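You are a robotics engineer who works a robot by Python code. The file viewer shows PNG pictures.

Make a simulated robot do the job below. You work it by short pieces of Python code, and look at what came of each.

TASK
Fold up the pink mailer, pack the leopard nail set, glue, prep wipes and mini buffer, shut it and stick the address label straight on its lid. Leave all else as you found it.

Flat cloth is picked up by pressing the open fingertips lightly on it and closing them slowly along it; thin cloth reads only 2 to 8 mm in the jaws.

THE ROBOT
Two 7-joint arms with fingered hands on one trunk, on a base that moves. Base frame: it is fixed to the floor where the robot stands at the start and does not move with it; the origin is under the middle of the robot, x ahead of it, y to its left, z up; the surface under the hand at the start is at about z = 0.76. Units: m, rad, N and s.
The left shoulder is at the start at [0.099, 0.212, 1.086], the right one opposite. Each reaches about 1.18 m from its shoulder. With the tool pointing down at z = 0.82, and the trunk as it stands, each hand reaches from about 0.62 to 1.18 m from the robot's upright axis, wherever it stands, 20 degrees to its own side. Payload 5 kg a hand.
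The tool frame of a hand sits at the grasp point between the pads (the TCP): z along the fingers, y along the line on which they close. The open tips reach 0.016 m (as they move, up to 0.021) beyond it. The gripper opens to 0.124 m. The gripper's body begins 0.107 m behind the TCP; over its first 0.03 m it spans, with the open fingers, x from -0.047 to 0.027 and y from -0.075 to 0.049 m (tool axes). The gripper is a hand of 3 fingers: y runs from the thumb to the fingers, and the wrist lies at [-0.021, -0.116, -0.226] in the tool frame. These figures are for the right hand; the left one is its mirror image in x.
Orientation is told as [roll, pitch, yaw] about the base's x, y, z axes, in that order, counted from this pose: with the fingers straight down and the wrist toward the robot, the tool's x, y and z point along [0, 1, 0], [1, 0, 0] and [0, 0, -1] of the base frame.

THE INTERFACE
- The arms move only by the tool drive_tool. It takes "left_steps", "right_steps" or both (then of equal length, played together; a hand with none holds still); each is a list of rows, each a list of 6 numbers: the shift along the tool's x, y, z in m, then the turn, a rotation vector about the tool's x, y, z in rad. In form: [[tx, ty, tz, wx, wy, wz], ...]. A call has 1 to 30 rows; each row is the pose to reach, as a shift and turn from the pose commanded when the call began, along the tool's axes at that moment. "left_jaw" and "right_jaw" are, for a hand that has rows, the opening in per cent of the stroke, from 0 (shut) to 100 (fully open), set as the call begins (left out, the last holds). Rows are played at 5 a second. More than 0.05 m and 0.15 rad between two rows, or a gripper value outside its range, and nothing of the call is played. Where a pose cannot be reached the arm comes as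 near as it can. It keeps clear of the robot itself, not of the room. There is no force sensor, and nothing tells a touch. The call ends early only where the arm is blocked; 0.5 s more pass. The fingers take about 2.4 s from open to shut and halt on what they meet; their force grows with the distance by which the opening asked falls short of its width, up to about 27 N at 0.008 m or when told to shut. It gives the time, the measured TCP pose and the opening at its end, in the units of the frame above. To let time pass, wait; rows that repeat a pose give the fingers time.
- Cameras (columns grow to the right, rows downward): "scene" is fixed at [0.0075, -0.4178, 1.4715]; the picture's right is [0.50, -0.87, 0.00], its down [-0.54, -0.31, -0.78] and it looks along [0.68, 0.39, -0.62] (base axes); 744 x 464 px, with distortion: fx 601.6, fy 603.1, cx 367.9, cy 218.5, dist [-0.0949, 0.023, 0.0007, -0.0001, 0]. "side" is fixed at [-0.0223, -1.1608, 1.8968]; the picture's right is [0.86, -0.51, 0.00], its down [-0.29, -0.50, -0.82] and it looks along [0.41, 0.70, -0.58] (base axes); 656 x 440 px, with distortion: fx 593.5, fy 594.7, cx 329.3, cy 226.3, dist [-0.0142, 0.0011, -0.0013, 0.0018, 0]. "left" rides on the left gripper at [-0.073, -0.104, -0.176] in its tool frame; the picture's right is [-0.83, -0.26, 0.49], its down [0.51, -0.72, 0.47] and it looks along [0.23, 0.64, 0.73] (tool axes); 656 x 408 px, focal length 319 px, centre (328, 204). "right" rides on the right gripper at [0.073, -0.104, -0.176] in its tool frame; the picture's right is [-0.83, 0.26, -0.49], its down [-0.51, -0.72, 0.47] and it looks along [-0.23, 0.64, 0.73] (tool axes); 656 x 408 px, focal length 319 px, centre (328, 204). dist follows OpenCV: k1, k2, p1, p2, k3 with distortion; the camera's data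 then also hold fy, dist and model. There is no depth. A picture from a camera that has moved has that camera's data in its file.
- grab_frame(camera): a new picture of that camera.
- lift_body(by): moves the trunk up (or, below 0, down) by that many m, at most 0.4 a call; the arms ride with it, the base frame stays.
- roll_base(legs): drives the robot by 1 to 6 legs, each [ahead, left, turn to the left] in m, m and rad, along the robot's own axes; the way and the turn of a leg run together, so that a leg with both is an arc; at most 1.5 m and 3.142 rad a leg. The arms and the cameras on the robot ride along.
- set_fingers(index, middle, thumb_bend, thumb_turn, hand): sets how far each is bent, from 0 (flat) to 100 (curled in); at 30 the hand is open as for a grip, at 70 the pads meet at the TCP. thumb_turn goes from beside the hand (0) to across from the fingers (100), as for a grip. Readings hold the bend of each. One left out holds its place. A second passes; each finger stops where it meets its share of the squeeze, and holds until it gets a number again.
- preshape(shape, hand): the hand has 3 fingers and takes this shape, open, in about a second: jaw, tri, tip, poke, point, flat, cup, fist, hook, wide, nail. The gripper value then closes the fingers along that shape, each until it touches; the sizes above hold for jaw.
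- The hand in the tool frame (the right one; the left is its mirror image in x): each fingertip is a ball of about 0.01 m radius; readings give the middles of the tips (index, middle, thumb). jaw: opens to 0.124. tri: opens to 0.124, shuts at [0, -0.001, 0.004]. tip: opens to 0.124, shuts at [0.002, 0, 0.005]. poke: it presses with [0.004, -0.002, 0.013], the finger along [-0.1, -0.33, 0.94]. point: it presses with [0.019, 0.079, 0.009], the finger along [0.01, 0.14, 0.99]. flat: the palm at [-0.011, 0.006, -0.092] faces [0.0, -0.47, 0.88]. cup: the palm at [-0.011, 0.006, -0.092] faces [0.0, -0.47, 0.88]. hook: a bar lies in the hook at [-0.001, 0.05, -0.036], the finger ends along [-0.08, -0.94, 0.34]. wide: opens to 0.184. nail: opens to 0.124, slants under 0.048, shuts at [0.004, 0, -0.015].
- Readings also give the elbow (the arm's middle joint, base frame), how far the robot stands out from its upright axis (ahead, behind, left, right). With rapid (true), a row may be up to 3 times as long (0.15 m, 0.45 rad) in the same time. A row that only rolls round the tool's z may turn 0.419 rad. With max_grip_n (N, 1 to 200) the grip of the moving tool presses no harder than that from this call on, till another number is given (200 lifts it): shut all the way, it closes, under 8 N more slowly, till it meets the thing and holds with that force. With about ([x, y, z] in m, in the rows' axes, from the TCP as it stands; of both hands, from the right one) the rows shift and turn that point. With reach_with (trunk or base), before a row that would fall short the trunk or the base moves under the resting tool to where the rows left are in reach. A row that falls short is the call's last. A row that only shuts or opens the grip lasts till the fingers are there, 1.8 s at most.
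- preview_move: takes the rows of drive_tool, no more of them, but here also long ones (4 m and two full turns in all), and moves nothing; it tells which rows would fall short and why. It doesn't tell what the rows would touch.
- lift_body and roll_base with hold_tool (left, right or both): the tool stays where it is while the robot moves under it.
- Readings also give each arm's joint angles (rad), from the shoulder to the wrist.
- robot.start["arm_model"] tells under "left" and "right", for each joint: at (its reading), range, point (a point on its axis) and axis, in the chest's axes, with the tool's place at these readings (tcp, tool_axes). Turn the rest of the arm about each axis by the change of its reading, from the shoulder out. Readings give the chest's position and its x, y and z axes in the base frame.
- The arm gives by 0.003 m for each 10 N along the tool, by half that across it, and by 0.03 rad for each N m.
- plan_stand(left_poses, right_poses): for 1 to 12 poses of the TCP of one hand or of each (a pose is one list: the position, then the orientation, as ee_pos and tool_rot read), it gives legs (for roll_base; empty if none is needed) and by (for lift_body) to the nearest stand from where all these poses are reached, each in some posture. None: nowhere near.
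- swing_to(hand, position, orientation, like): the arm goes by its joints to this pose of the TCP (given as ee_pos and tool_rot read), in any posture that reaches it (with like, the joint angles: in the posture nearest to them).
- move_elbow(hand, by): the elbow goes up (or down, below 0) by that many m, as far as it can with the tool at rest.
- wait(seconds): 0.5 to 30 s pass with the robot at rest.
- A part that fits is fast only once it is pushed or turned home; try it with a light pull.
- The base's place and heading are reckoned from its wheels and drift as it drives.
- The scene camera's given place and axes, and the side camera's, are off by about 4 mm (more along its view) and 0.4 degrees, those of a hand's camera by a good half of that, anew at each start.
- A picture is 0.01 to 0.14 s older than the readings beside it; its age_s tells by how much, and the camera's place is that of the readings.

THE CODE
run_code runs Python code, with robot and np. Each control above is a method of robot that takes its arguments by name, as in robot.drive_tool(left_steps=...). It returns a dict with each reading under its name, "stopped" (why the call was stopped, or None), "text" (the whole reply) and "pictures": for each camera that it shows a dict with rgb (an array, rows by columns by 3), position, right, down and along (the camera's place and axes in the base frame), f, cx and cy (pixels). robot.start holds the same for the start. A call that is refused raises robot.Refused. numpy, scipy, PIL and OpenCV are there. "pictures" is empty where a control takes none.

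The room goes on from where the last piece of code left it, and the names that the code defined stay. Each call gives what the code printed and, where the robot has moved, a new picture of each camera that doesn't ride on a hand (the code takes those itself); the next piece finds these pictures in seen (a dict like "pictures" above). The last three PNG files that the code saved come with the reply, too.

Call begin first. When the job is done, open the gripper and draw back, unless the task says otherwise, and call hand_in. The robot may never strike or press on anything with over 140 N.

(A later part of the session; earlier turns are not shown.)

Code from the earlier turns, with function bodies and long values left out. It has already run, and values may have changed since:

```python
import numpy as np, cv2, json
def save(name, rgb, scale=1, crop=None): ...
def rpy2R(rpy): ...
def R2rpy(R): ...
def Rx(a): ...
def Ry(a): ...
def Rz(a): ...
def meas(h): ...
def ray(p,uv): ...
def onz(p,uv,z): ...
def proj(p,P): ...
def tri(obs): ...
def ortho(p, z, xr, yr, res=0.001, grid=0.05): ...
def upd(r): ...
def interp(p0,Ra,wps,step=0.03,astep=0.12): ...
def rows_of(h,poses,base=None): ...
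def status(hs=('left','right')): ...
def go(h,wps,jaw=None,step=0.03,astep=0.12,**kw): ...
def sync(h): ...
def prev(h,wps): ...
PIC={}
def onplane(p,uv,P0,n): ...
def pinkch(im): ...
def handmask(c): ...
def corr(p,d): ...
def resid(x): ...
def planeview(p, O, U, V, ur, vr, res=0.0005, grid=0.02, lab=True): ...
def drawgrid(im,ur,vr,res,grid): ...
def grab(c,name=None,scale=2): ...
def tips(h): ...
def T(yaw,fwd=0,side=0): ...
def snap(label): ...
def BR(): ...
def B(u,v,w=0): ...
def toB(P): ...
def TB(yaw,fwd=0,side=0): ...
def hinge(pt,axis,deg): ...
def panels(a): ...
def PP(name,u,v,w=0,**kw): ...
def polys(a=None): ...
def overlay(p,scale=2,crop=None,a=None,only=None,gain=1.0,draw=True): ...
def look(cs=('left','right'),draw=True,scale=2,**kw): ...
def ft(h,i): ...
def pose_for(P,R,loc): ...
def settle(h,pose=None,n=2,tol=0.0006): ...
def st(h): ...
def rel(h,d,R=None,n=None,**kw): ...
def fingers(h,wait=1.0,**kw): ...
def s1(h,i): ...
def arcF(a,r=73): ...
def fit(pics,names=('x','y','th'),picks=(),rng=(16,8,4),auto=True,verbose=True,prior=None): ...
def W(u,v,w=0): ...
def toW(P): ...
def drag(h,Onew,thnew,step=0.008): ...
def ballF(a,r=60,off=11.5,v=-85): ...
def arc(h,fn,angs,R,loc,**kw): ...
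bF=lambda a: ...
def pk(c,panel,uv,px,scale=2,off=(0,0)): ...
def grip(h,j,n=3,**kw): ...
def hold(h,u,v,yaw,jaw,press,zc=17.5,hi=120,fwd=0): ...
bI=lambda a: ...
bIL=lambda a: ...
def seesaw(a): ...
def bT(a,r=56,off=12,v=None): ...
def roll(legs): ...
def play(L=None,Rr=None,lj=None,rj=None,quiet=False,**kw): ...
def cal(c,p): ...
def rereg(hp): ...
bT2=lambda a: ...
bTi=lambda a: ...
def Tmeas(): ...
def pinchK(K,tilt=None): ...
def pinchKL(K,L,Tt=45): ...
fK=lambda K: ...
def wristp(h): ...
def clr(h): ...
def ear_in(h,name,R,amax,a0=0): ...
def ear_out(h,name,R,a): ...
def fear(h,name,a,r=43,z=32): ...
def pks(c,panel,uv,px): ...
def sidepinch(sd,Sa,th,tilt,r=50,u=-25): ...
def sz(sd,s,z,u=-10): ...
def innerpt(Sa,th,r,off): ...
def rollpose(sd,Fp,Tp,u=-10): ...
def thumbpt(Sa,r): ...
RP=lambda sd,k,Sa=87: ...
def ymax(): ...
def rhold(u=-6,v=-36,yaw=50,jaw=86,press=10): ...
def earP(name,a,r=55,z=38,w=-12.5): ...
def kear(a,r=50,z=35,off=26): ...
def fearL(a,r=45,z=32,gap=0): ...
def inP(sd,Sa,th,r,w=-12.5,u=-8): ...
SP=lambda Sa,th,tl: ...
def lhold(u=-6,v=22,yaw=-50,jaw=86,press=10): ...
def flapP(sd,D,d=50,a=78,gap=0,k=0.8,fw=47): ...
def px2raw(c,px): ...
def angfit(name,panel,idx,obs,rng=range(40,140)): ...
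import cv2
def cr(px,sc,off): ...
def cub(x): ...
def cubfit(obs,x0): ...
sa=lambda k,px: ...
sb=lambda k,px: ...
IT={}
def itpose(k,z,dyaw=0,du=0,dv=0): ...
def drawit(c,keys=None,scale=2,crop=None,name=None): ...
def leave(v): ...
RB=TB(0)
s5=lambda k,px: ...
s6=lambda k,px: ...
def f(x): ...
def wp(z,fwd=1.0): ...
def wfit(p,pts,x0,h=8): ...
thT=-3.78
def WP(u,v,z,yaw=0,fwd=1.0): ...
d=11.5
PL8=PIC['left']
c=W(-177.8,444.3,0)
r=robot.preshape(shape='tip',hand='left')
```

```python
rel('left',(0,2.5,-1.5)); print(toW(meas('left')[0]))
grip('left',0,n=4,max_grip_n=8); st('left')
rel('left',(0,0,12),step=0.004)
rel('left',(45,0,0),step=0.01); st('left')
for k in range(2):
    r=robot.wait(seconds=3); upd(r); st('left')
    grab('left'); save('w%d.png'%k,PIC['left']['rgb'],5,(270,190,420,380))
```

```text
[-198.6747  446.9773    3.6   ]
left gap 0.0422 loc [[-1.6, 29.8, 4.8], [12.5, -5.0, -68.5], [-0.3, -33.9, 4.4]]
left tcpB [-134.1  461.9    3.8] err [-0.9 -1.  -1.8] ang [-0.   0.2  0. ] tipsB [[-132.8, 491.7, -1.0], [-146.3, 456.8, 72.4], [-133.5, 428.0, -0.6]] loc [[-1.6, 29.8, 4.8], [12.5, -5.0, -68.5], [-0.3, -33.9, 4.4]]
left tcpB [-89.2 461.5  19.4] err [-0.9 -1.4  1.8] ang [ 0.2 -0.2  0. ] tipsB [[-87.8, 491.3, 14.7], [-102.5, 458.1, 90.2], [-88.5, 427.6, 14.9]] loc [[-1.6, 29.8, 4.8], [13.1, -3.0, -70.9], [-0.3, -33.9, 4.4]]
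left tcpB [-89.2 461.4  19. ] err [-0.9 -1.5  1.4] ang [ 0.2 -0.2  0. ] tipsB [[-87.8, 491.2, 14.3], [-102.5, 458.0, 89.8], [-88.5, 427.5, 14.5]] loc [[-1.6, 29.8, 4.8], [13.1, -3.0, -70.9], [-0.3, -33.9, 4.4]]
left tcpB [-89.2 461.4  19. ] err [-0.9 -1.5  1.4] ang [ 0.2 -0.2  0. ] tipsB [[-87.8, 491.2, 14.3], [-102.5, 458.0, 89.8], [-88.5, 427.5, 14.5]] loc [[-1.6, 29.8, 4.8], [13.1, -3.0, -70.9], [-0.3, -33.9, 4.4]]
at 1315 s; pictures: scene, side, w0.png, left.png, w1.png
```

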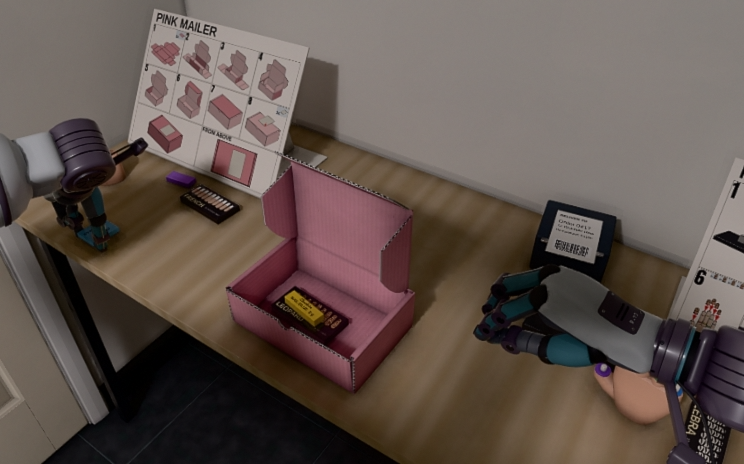

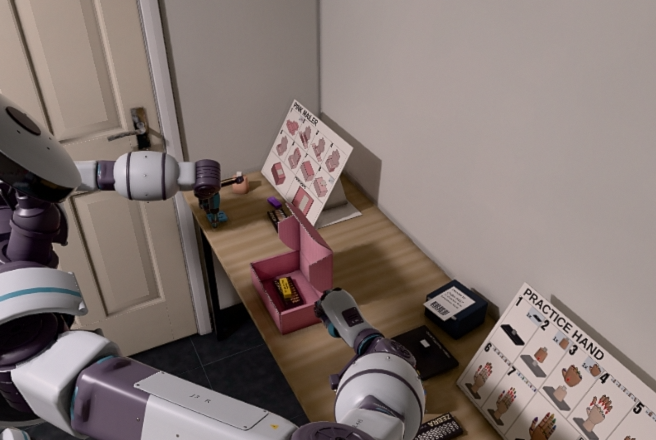

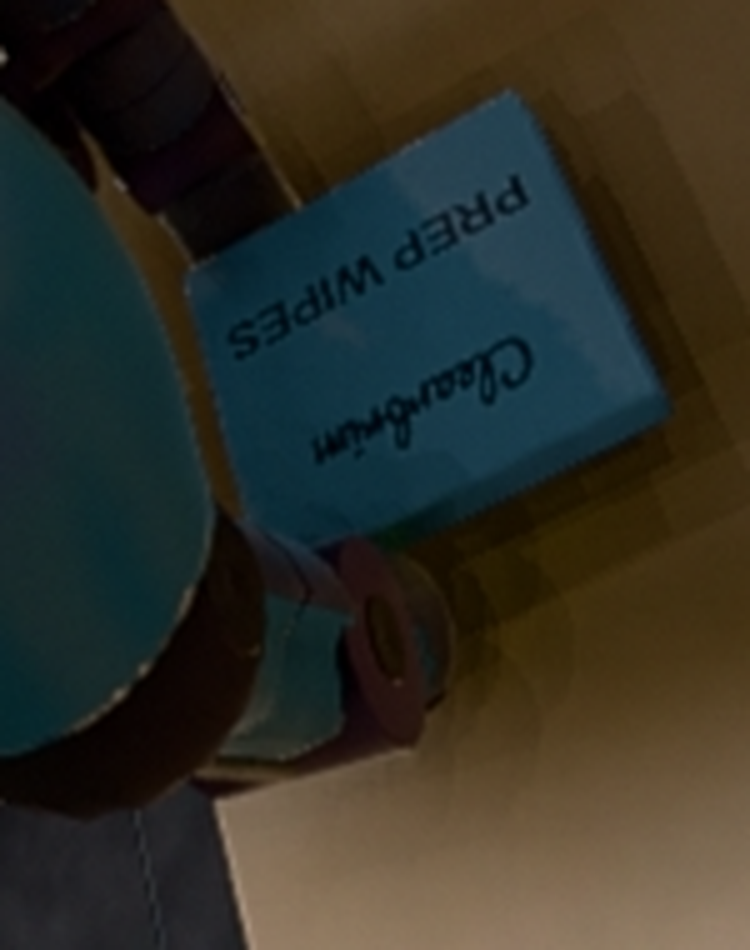

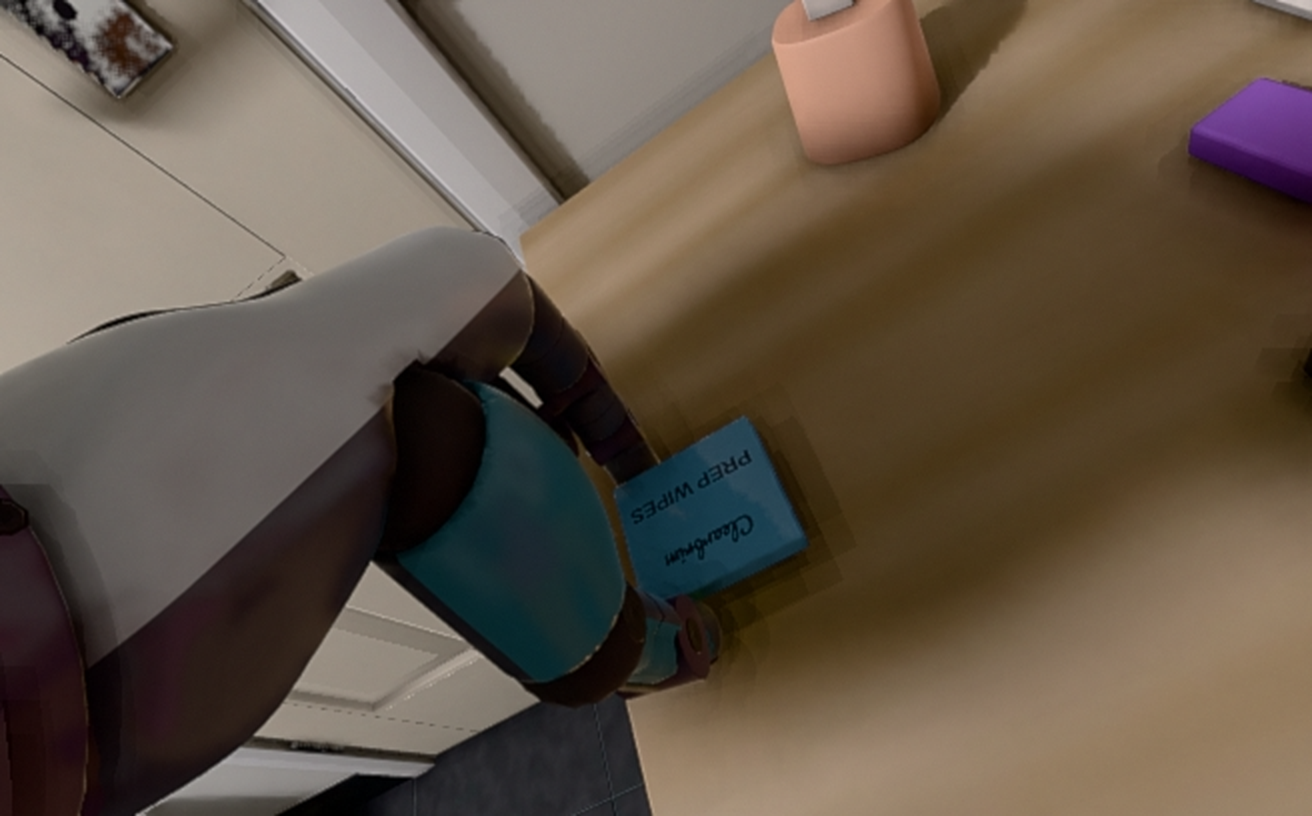

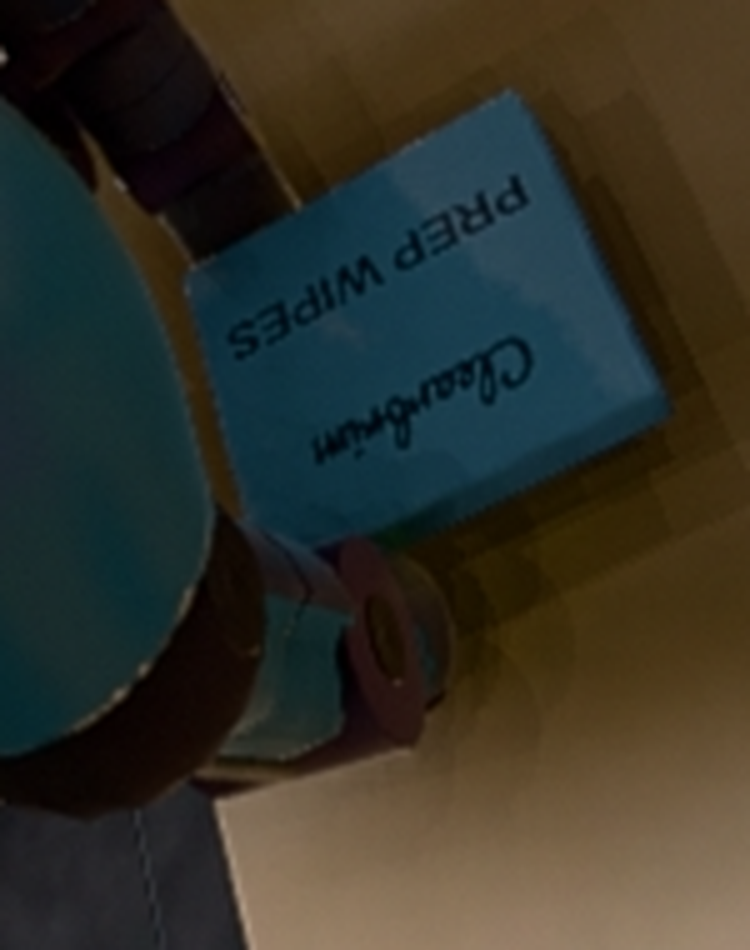

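```python
rel('left',(10,0,25),step=0.008); st('left')
grab('left'); save('w0.png',PIC['left']['rgb'],5,(270,190,420,380))
wps=[(np.array([0.475,0.39,0.83]),T(60)),(np.array([0.475,0.33,0.86]),T(25)),(B(-65,260,113),RB)]
go('left',wps,step=0.025,astep=0.1); print(ymax()); st('left')
look(['left'],draw=False,gain=1.3)
```

```text
left tcpB [-79.6 462.6  44.4] err [-1.4 -0.3  1.8] ang [ 0.2 -0.2  0. ] tipsB [[-78.3, 492.4, 39.7], [-92.9, 459.3, 115.3], [-79.0, 428.7, 39.9]] loc [[-1.6, 29.8, 4.8], [13.1, -3.0, -70.9], [-0.3, -33.9, 4.4]]
left pos [0.4673 0.2235 0.8763] rpy [-0.2  0.  -4.4] err mm [-1.  -2.3  2.5] ang [-0.2  0.  -0. ] gap 0.0422 q [0.923, 1.412, -0.654, 2.072, 0.963, -0.916, 0.665]
0.555
left tcpB [-65.8 257.7 115.5] err [-0.8 -2.3  2.5] ang [-0.2  0.  -0. ] tipsB [[-36.0, 256.0, 110.7], [-68.8, 271.0, 186.4], [-99.7, 257.4, 111.1]] loc [[-1.6, 29.8, 4.8], [13.1, -3.0, -70.9], [-0.3, -33.9, 4.4]]
at 1321 s; pictures: scene, side, left.png, w0.png, v_left.png
```

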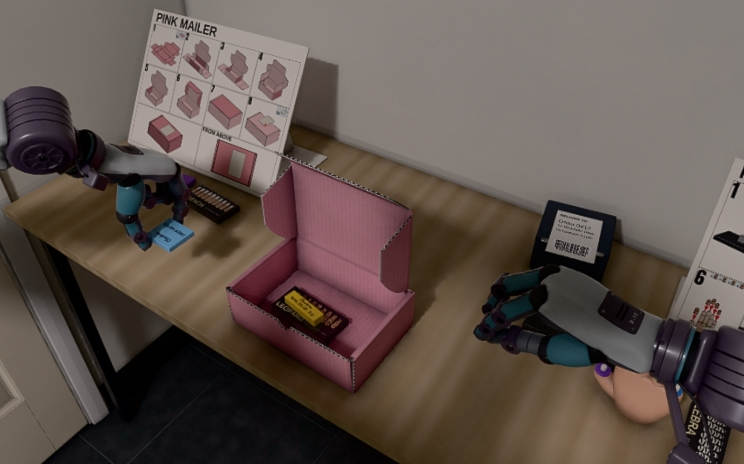

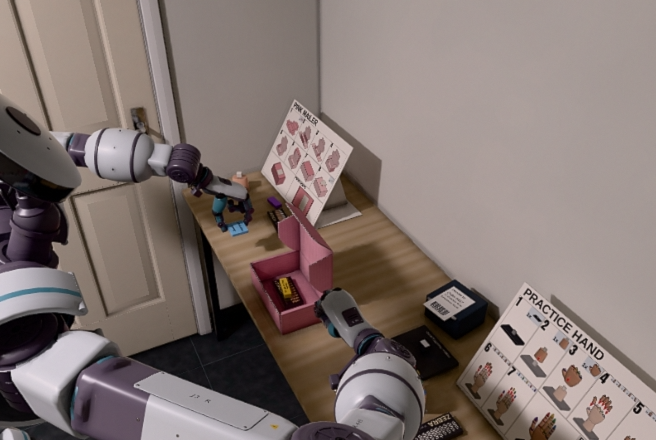

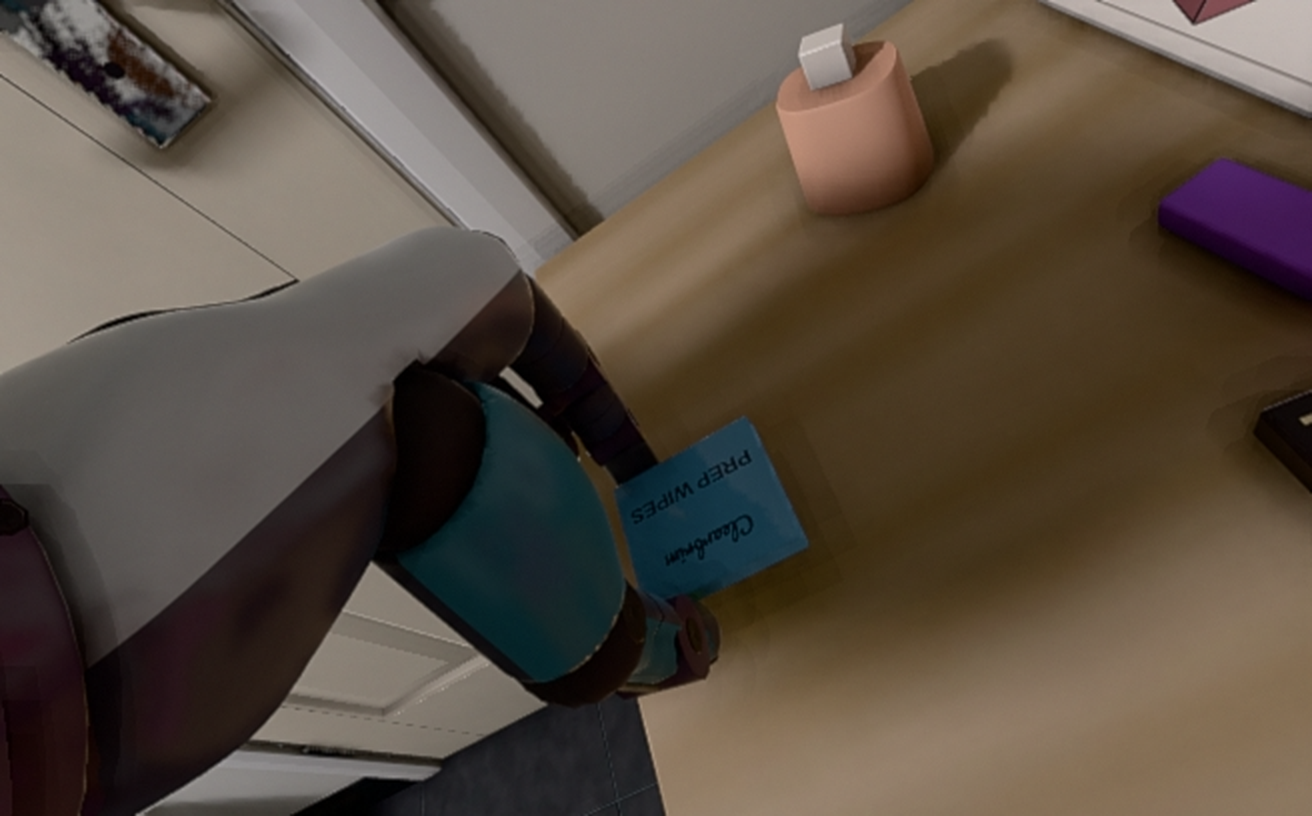

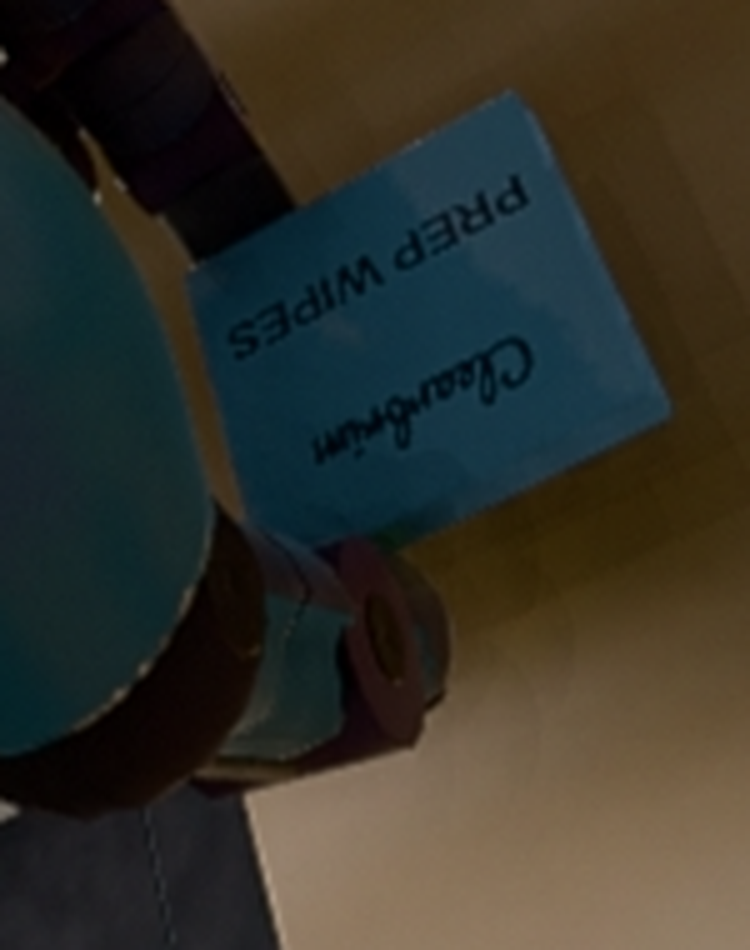

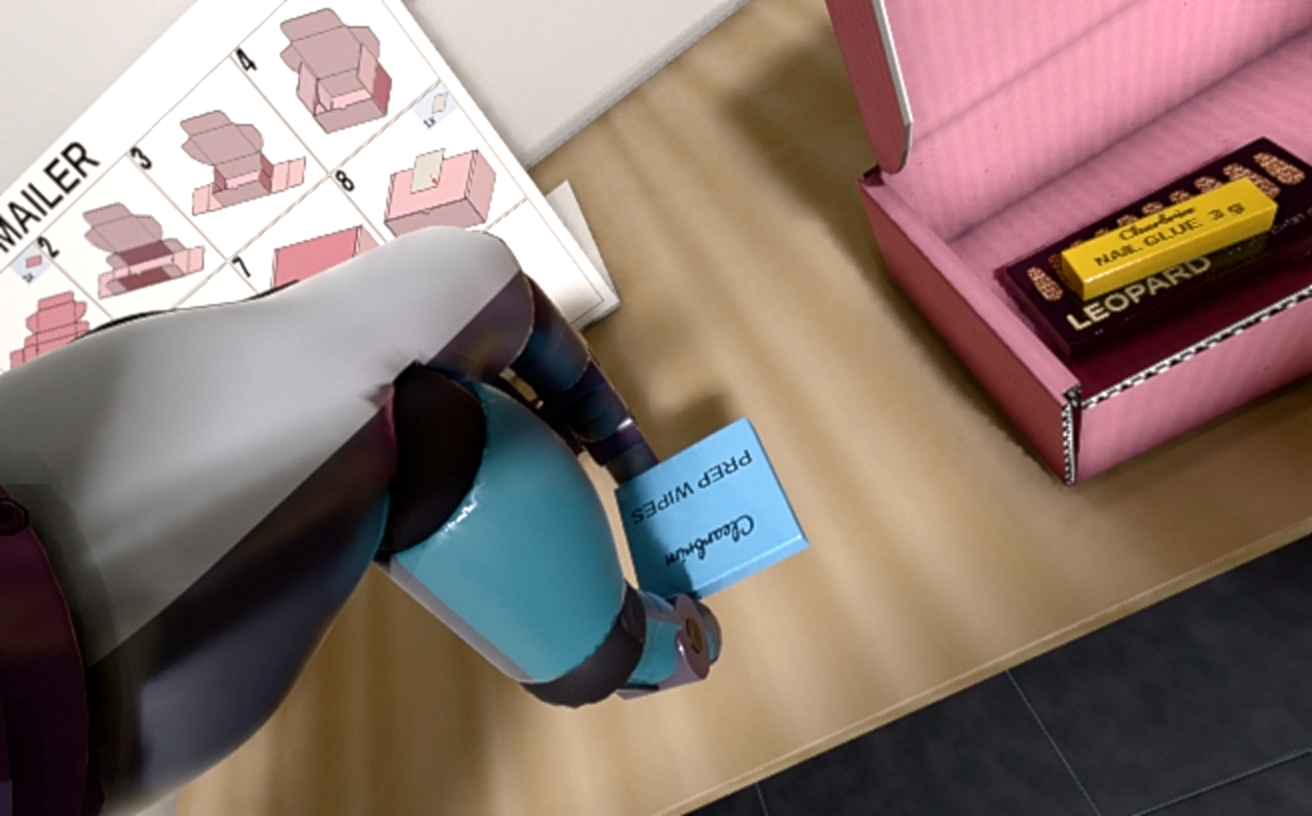

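```python
wps=[(B(-65,30,113),RB),(B(-30,-10,110),RB),(B(-28,-42,108),RB),(B(-10,-42,75),RB),(B(0,-42,42),RB)]
go('left',wps,step=0.022); settle('left',n=1); st('left')
grab('left'); p=PIC['left']
look(['scene','left'],draw=False,gain=1.5)
```

```text
left pos [ 0.5097 -0.083   0.8074] rpy [-0.3  0.1 -4.2] err mm [-0.6 -2.7  4.6] ang [-0.3  0.1  0.1] gap 0.042 q [1.112, 0.735, -0.894, 2.07, 0.456, -1.419, 0.92]
left tcpB [  0.7 -42.2  40.8] err [ 0.7 -0.2 -1.2] ang [ 0.1 -0.4  0.2] tipsB [[30.6, -43.6, 36.2], [-2.7, -29.3, 111.7], [-33.1, -42.6, 36.2]] loc [[-1.6, 29.8, 4.8], [13.1, -3.0, -70.9], [-0.3, -33.9, 4.4]]
at 1326 s; pictures: scene, side, left.png, v_scene.png, v_left.png
```

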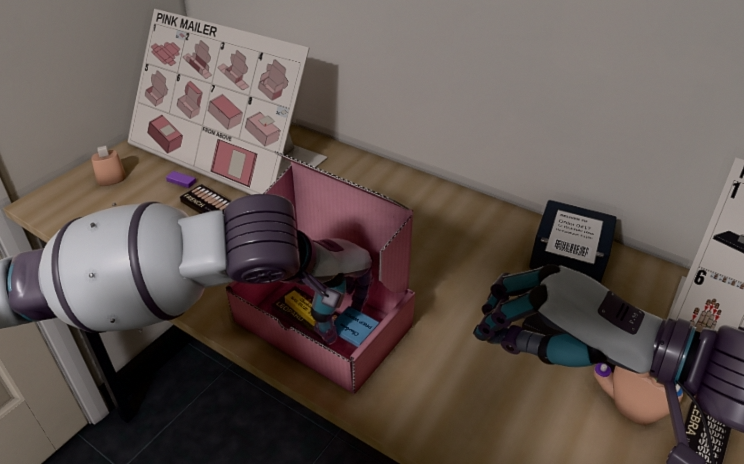

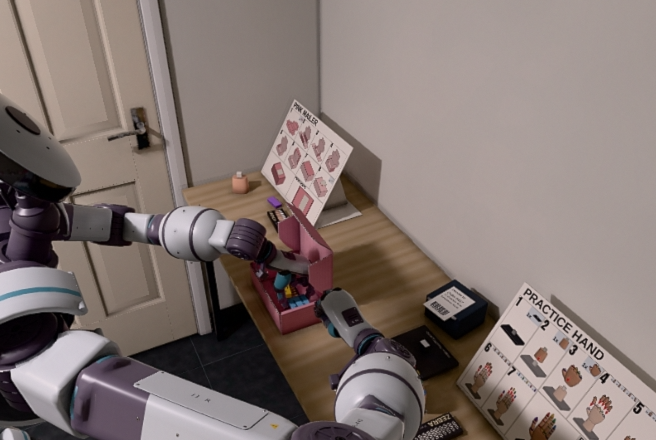

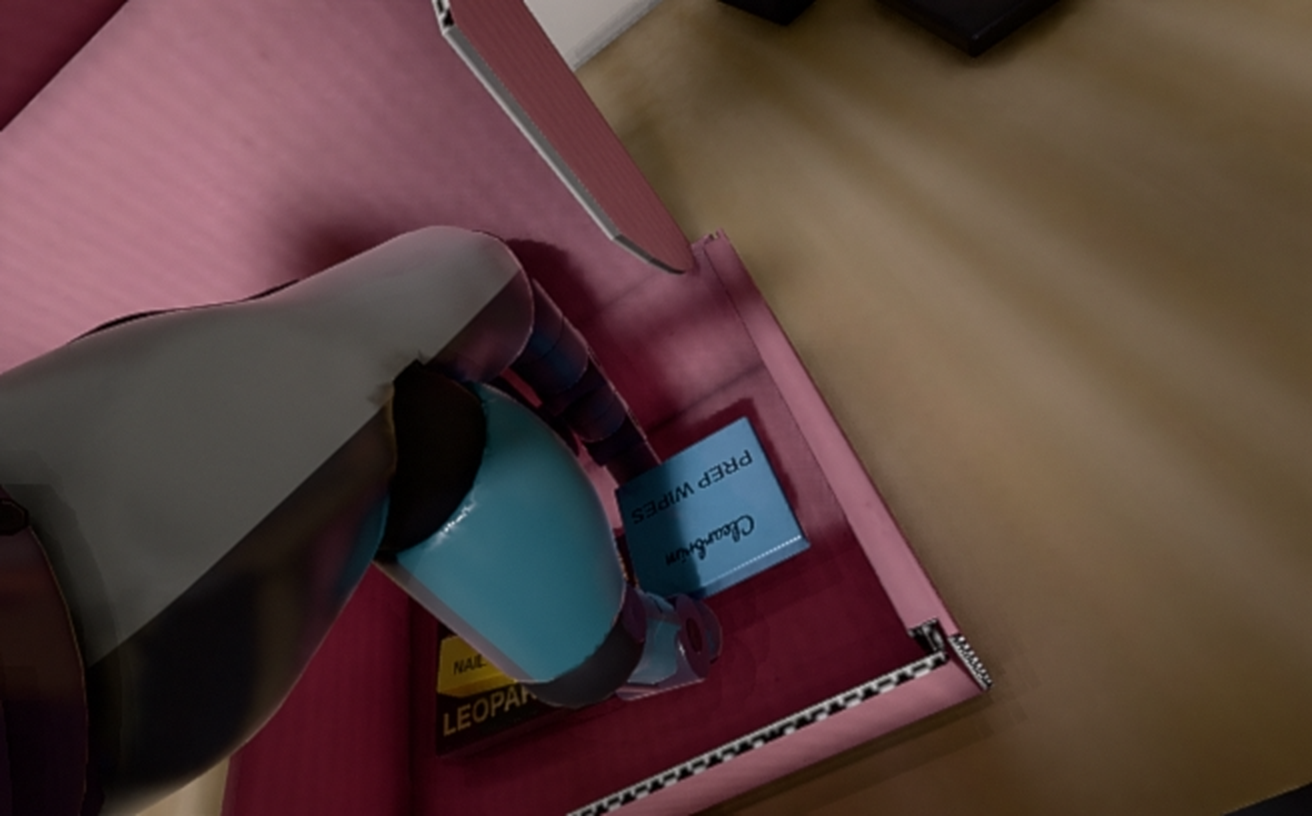

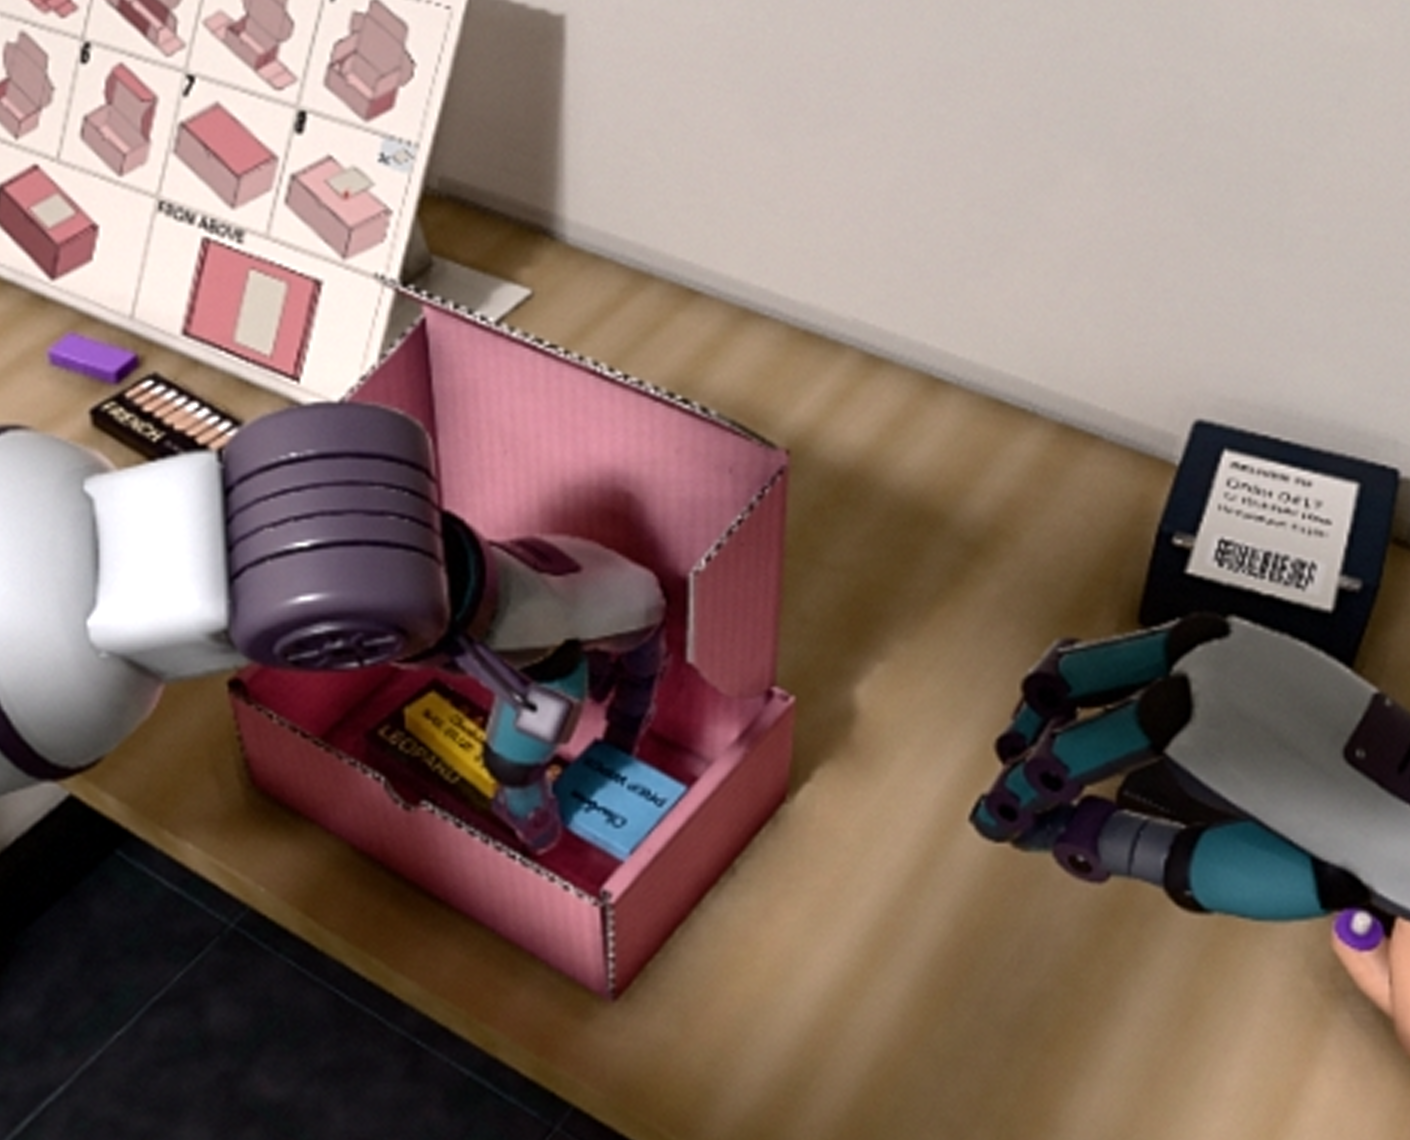

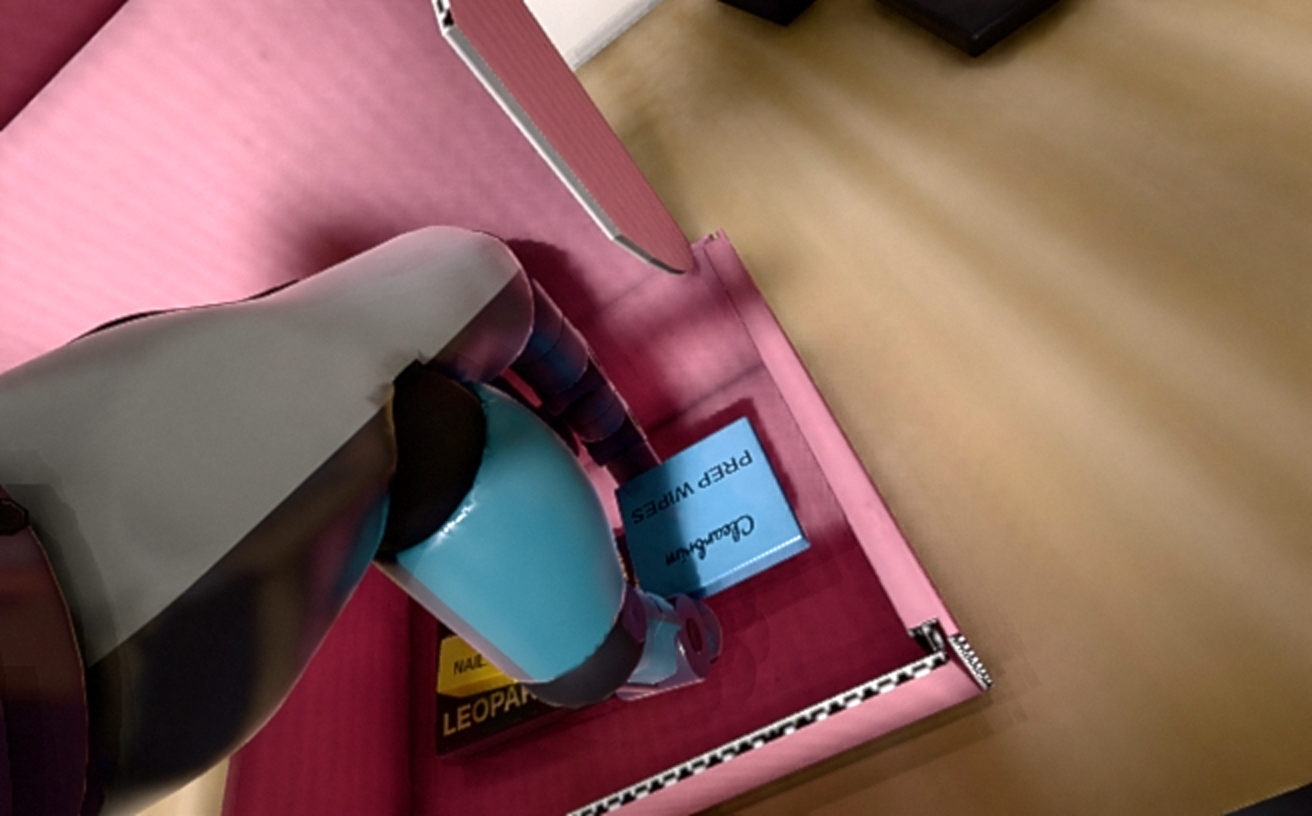

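```python
go('left',[(B(0,-43,26),RB),(B(0,-43,18.5),RB)],step=0.006); st('left')
grip('left',50,n=2)
leave(-43)
look(['left'],draw=False,gain=1.4)
go('left',(B(-70,260,120),RB)); 
r=robot.preshape(shape='jaw',hand='left'); upd(r)
wps=[(np.array([0.56,0.38,0.875]),T(3)),itpose('buf',90,du=-15),itpose('buf',55)]
print(prev('left',wps+[itpose('buf',17)]))
go('left',wps[0],jaw=34); print(ymax())
go('left',wps[1:]); settle('left'); print(ymax())
PL10=drawit('left',keys=['buf','french'])
```

```text
left pos [ 0.5109 -0.0797  0.7798] rpy [-0.1 -0.4 -4.2] err mm [0.7 1.6 0.5] ang [-0.1 -0.4  0.1] gap 0.042 q [1.075, 0.733, -0.906, 2.042, 0.41, -1.367, 0.92]
left tcpB [  0.6 -41.4  19. ] err [0.6 1.6 0.5] ang [-0.1 -0.4  0.1] tipsB [[30.4, -42.9, 14.4], [-3.0, -28.2, 89.9], [-33.3, -42.7, 15.3]] loc [[-1.6, 29.8, 4.8], [13.1, -3.0, -70.9], [-1.2, -33.9, 3.5]]
left gap 0.0552 loc [[-0.9, 34.7, 3.9], [13.2, -5.1, -61.1], [-1.7, -34.7, 3.5]]
left pos [ 0.4361 -0.074   0.8742] rpy [ 0.  -0.3 -4.2] err mm [-4.3  2.  -1.6] ang [-0.  -0.3  0.1] gap 0.0619 q [1.108, 0.82, -0.85, 2.307, 0.508, -1.571, 0.995]
left pos [0.4619 0.2294 0.8787] rpy [ 0.  -0.2 -4.4] err mm [-1.4  3.3 -2.1] ang [-0.  -0.2 -0.1] gap 0.0619 q [0.878, 1.431, -0.616, 2.08, 0.967, -0.899, 0.665]
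every row is in reach
left fingertips at the last pose, as now bent (base frame): [[0.762, 0.427, 0.771], [0.76, 0.45, 0.77], [0.619, 0.421, 0.773]]
left pos [0.5606 0.3831 0.876 ] rpy [ 0.1 -0.   2.9] err mm [0.6 3.1 1. ] ang [ 0.1  0.  -0.1] gap 0.0456 q [1.037, 1.306, -0.62, 1.639, 1.141, -0.92, 0.335]
0.536
left pos [0.6913 0.4283 0.8111] rpy [ 0.  -0.2  5.3] err mm [ 0.5  2.3 -2.5] ang [ 0.  -0.2 -0.2] gap 0.0415 q [1.279, 0.956, -0.661, 1.1, 1.075, -0.93, 0.037]
0.502
at 1340 s; pictures: scene, side, v_left.png, left.png, it_left.png
```

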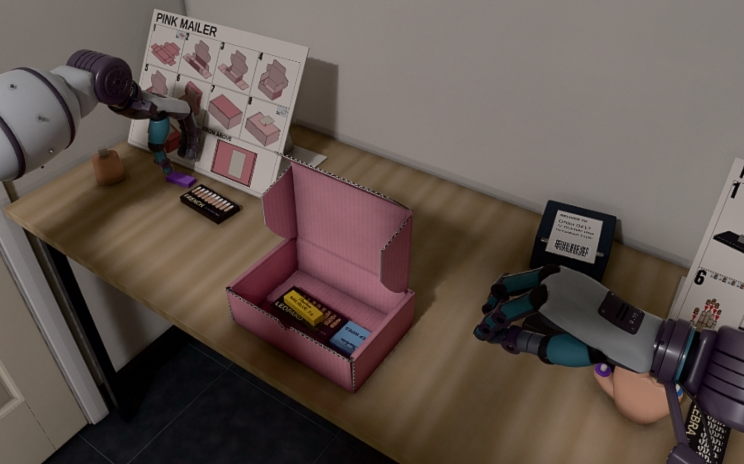

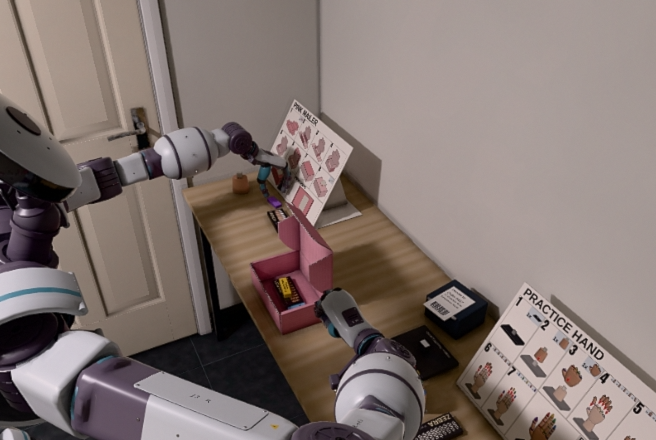

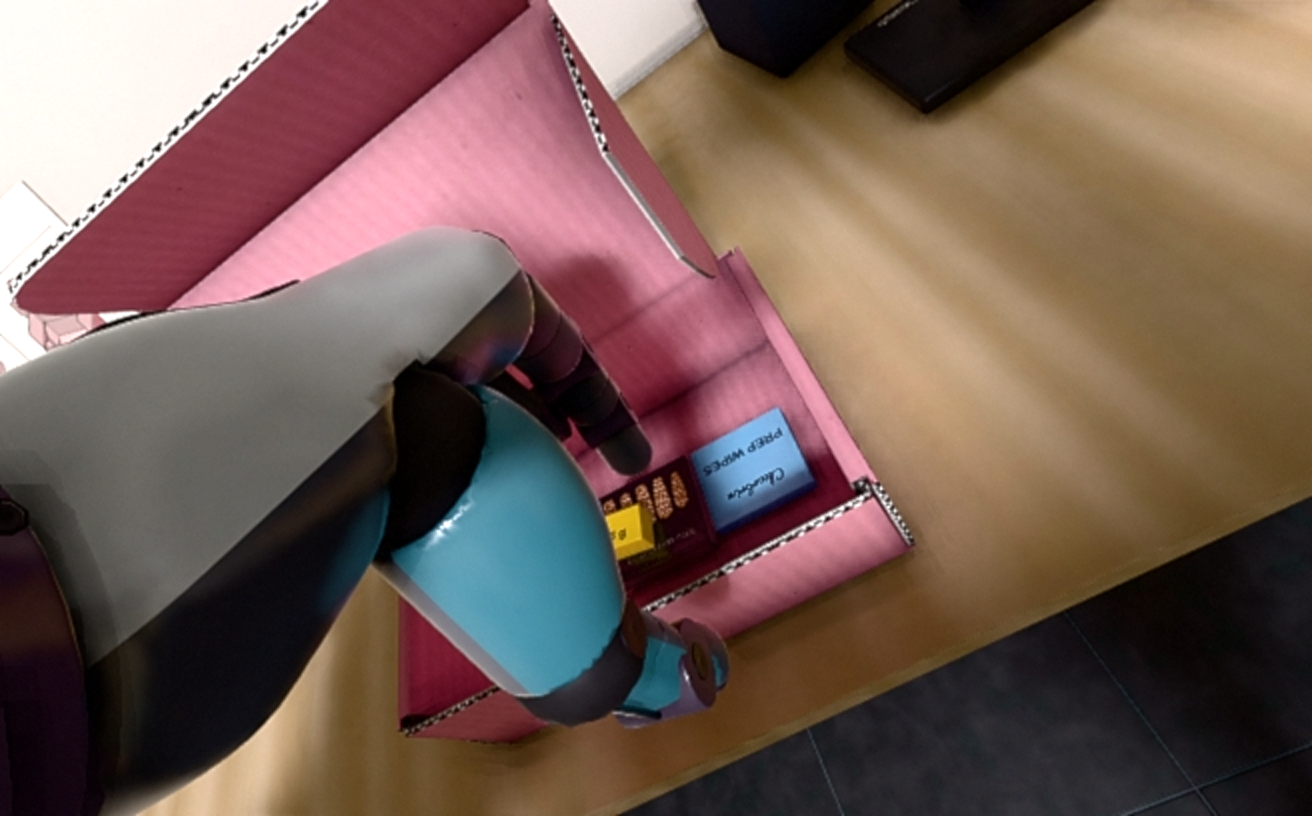

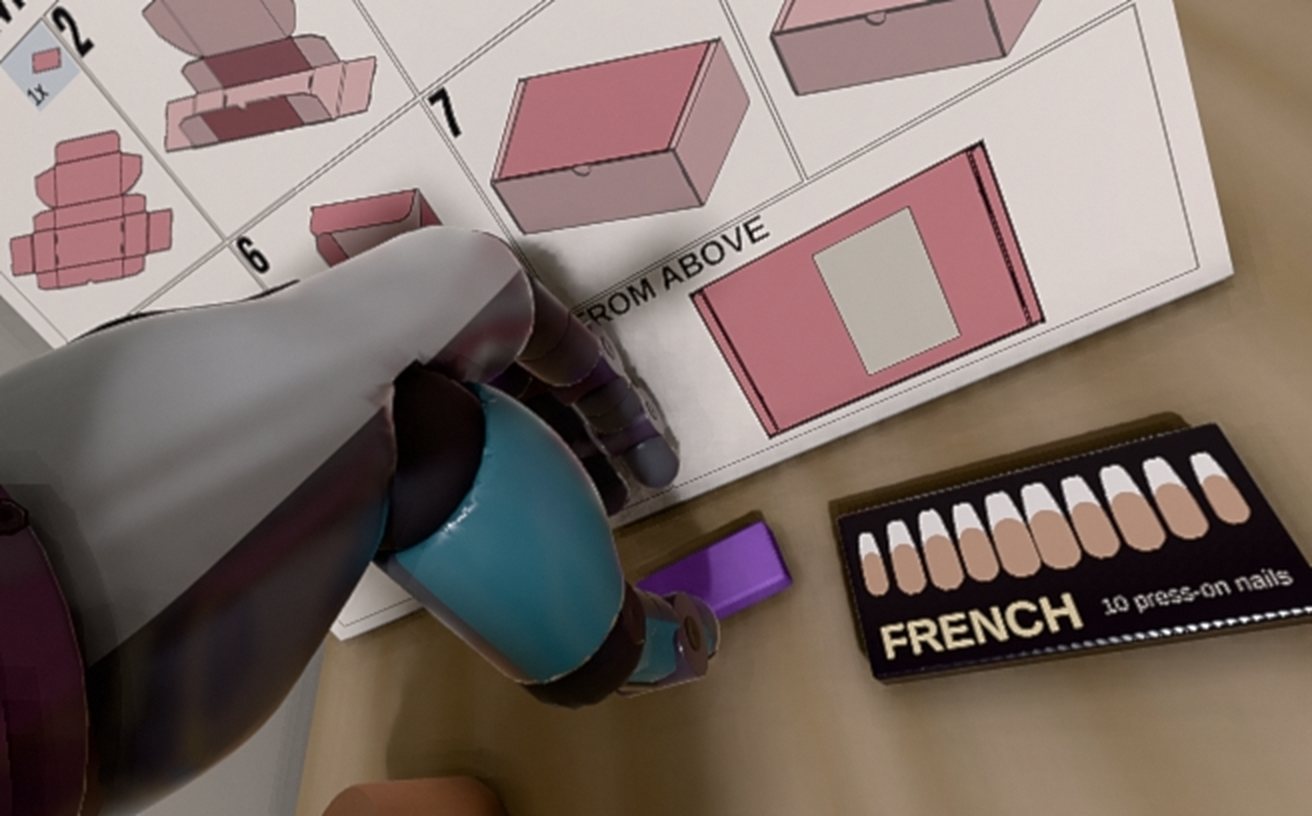

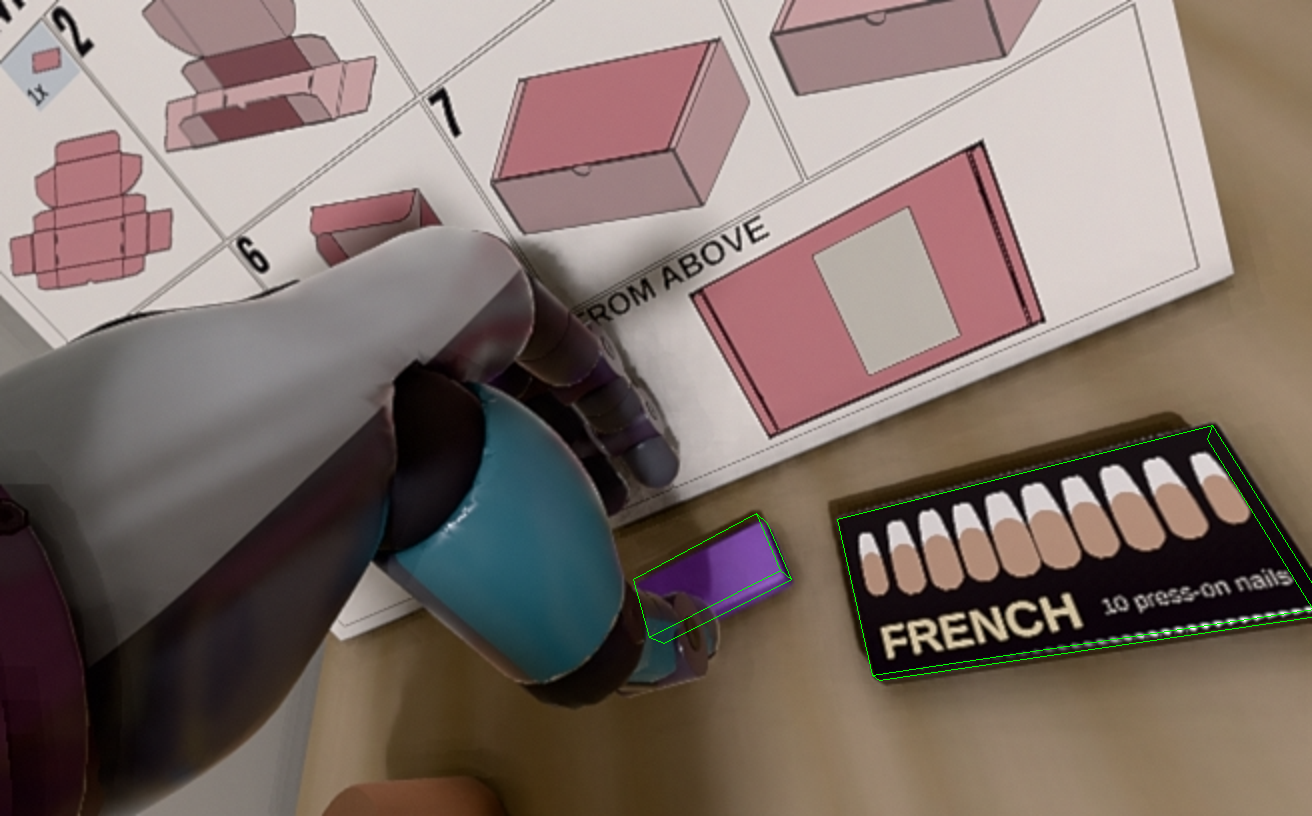

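```python
Hm=cv2.getPerspectiveTransform(np.float32([(690,295),(983,140),(1045,321),(770,438)]),np.float32([(-117,75),(117,75),(117,-75),(-117,-75)]))
print(cv2.perspectiveTransform(np.float32([[(813,257),(908,207),(961,335),(870,376)]]),Hm).round(1))
IT['buf'][0]-=3
go('left',[itpose('buf',28,dv=-2),itpose('buf',17,dv=-2)],step=0.01); st('left')
grip('left',0,n=4,max_grip_n=6)
st('left')
rel('left',(-3,0,10),step=0.004)
for k in range(2):
    r=robot.wait(seconds=3); upd(r); st('left')
    grab('left'); save('w%d.png'%k,PIC['left']['rgb'],5,(270,190,420,380))
```

```text
[[[-18.   56. ]
  [ 57.2  56.8]
  [ 58.3 -57. ]
  [-17.3 -58.1]]]
left pos [0.6898 0.4246 0.7767] rpy [-0.1 -0.2  5.9] err mm [1.8 0.6 1.1] ang [-0.  -0.2  0.5] gap 0.0418 q [1.25, 0.929, -0.661, 1.065, 1.059, -0.887, 0.037]
left tcpB [140.9 475.   15.9] err [1.7 0.7 1.1] ang [-0.  -0.2  0.5] tipsB [[171.7, 472.1, 10.9], [168.1, 496.2, 11.9], [110.2, 469.4, 12.7]] loc [[-8.3, 29.8, 5.1], [16.0, 30.5, 4.1], [0.0, -31.2, 3.1]]
left gap 0.0203 loc [[-9.4, 18.7, 5.0], [15.8, 17.7, 4.9], [-0.4, -23.4, 4.5]]
left tcpB [141.  475.2  15.8] err [1.8 0.9 1. ] ang [-0.1 -0.   0.3] tipsB [[161.0, 469.2, 10.8], [155.6, 493.9, 10.9], [118.0, 470.7, 11.3]] loc [[-9.4, 18.7, 5.0], [15.8, 17.7, 4.9], [-0.4, -23.4, 4.5]]
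left tcpB [138.4 476.   23.6] err [ 2.3  1.7 -1.2] ang [0.  0.2 0.4] tipsB [[158.3, 471.0, 18.5], [153.0, 494.5, 20.1], [116.7, 471.6, 20.0]] loc [[-8.4, 18.7, 5.0], [15.6, 17.7, 3.4], [-0.5, -22.1, 3.7]]
left tcpB [138.4 476.   23.6] err [ 2.3  1.7 -1.2] ang [0.  0.2 0.4] tipsB [[158.3, 471.0, 18.5], [152.7, 495.1, 18.5], [115.7, 471.4, 20.0]] loc [[-8.4, 18.7, 5.0], [16.3, 17.5, 5.0], [-0.5, -23.1, 3.7]]
at 1350 s; pictures: scene, side, w0.png, left.png, w1.png
```

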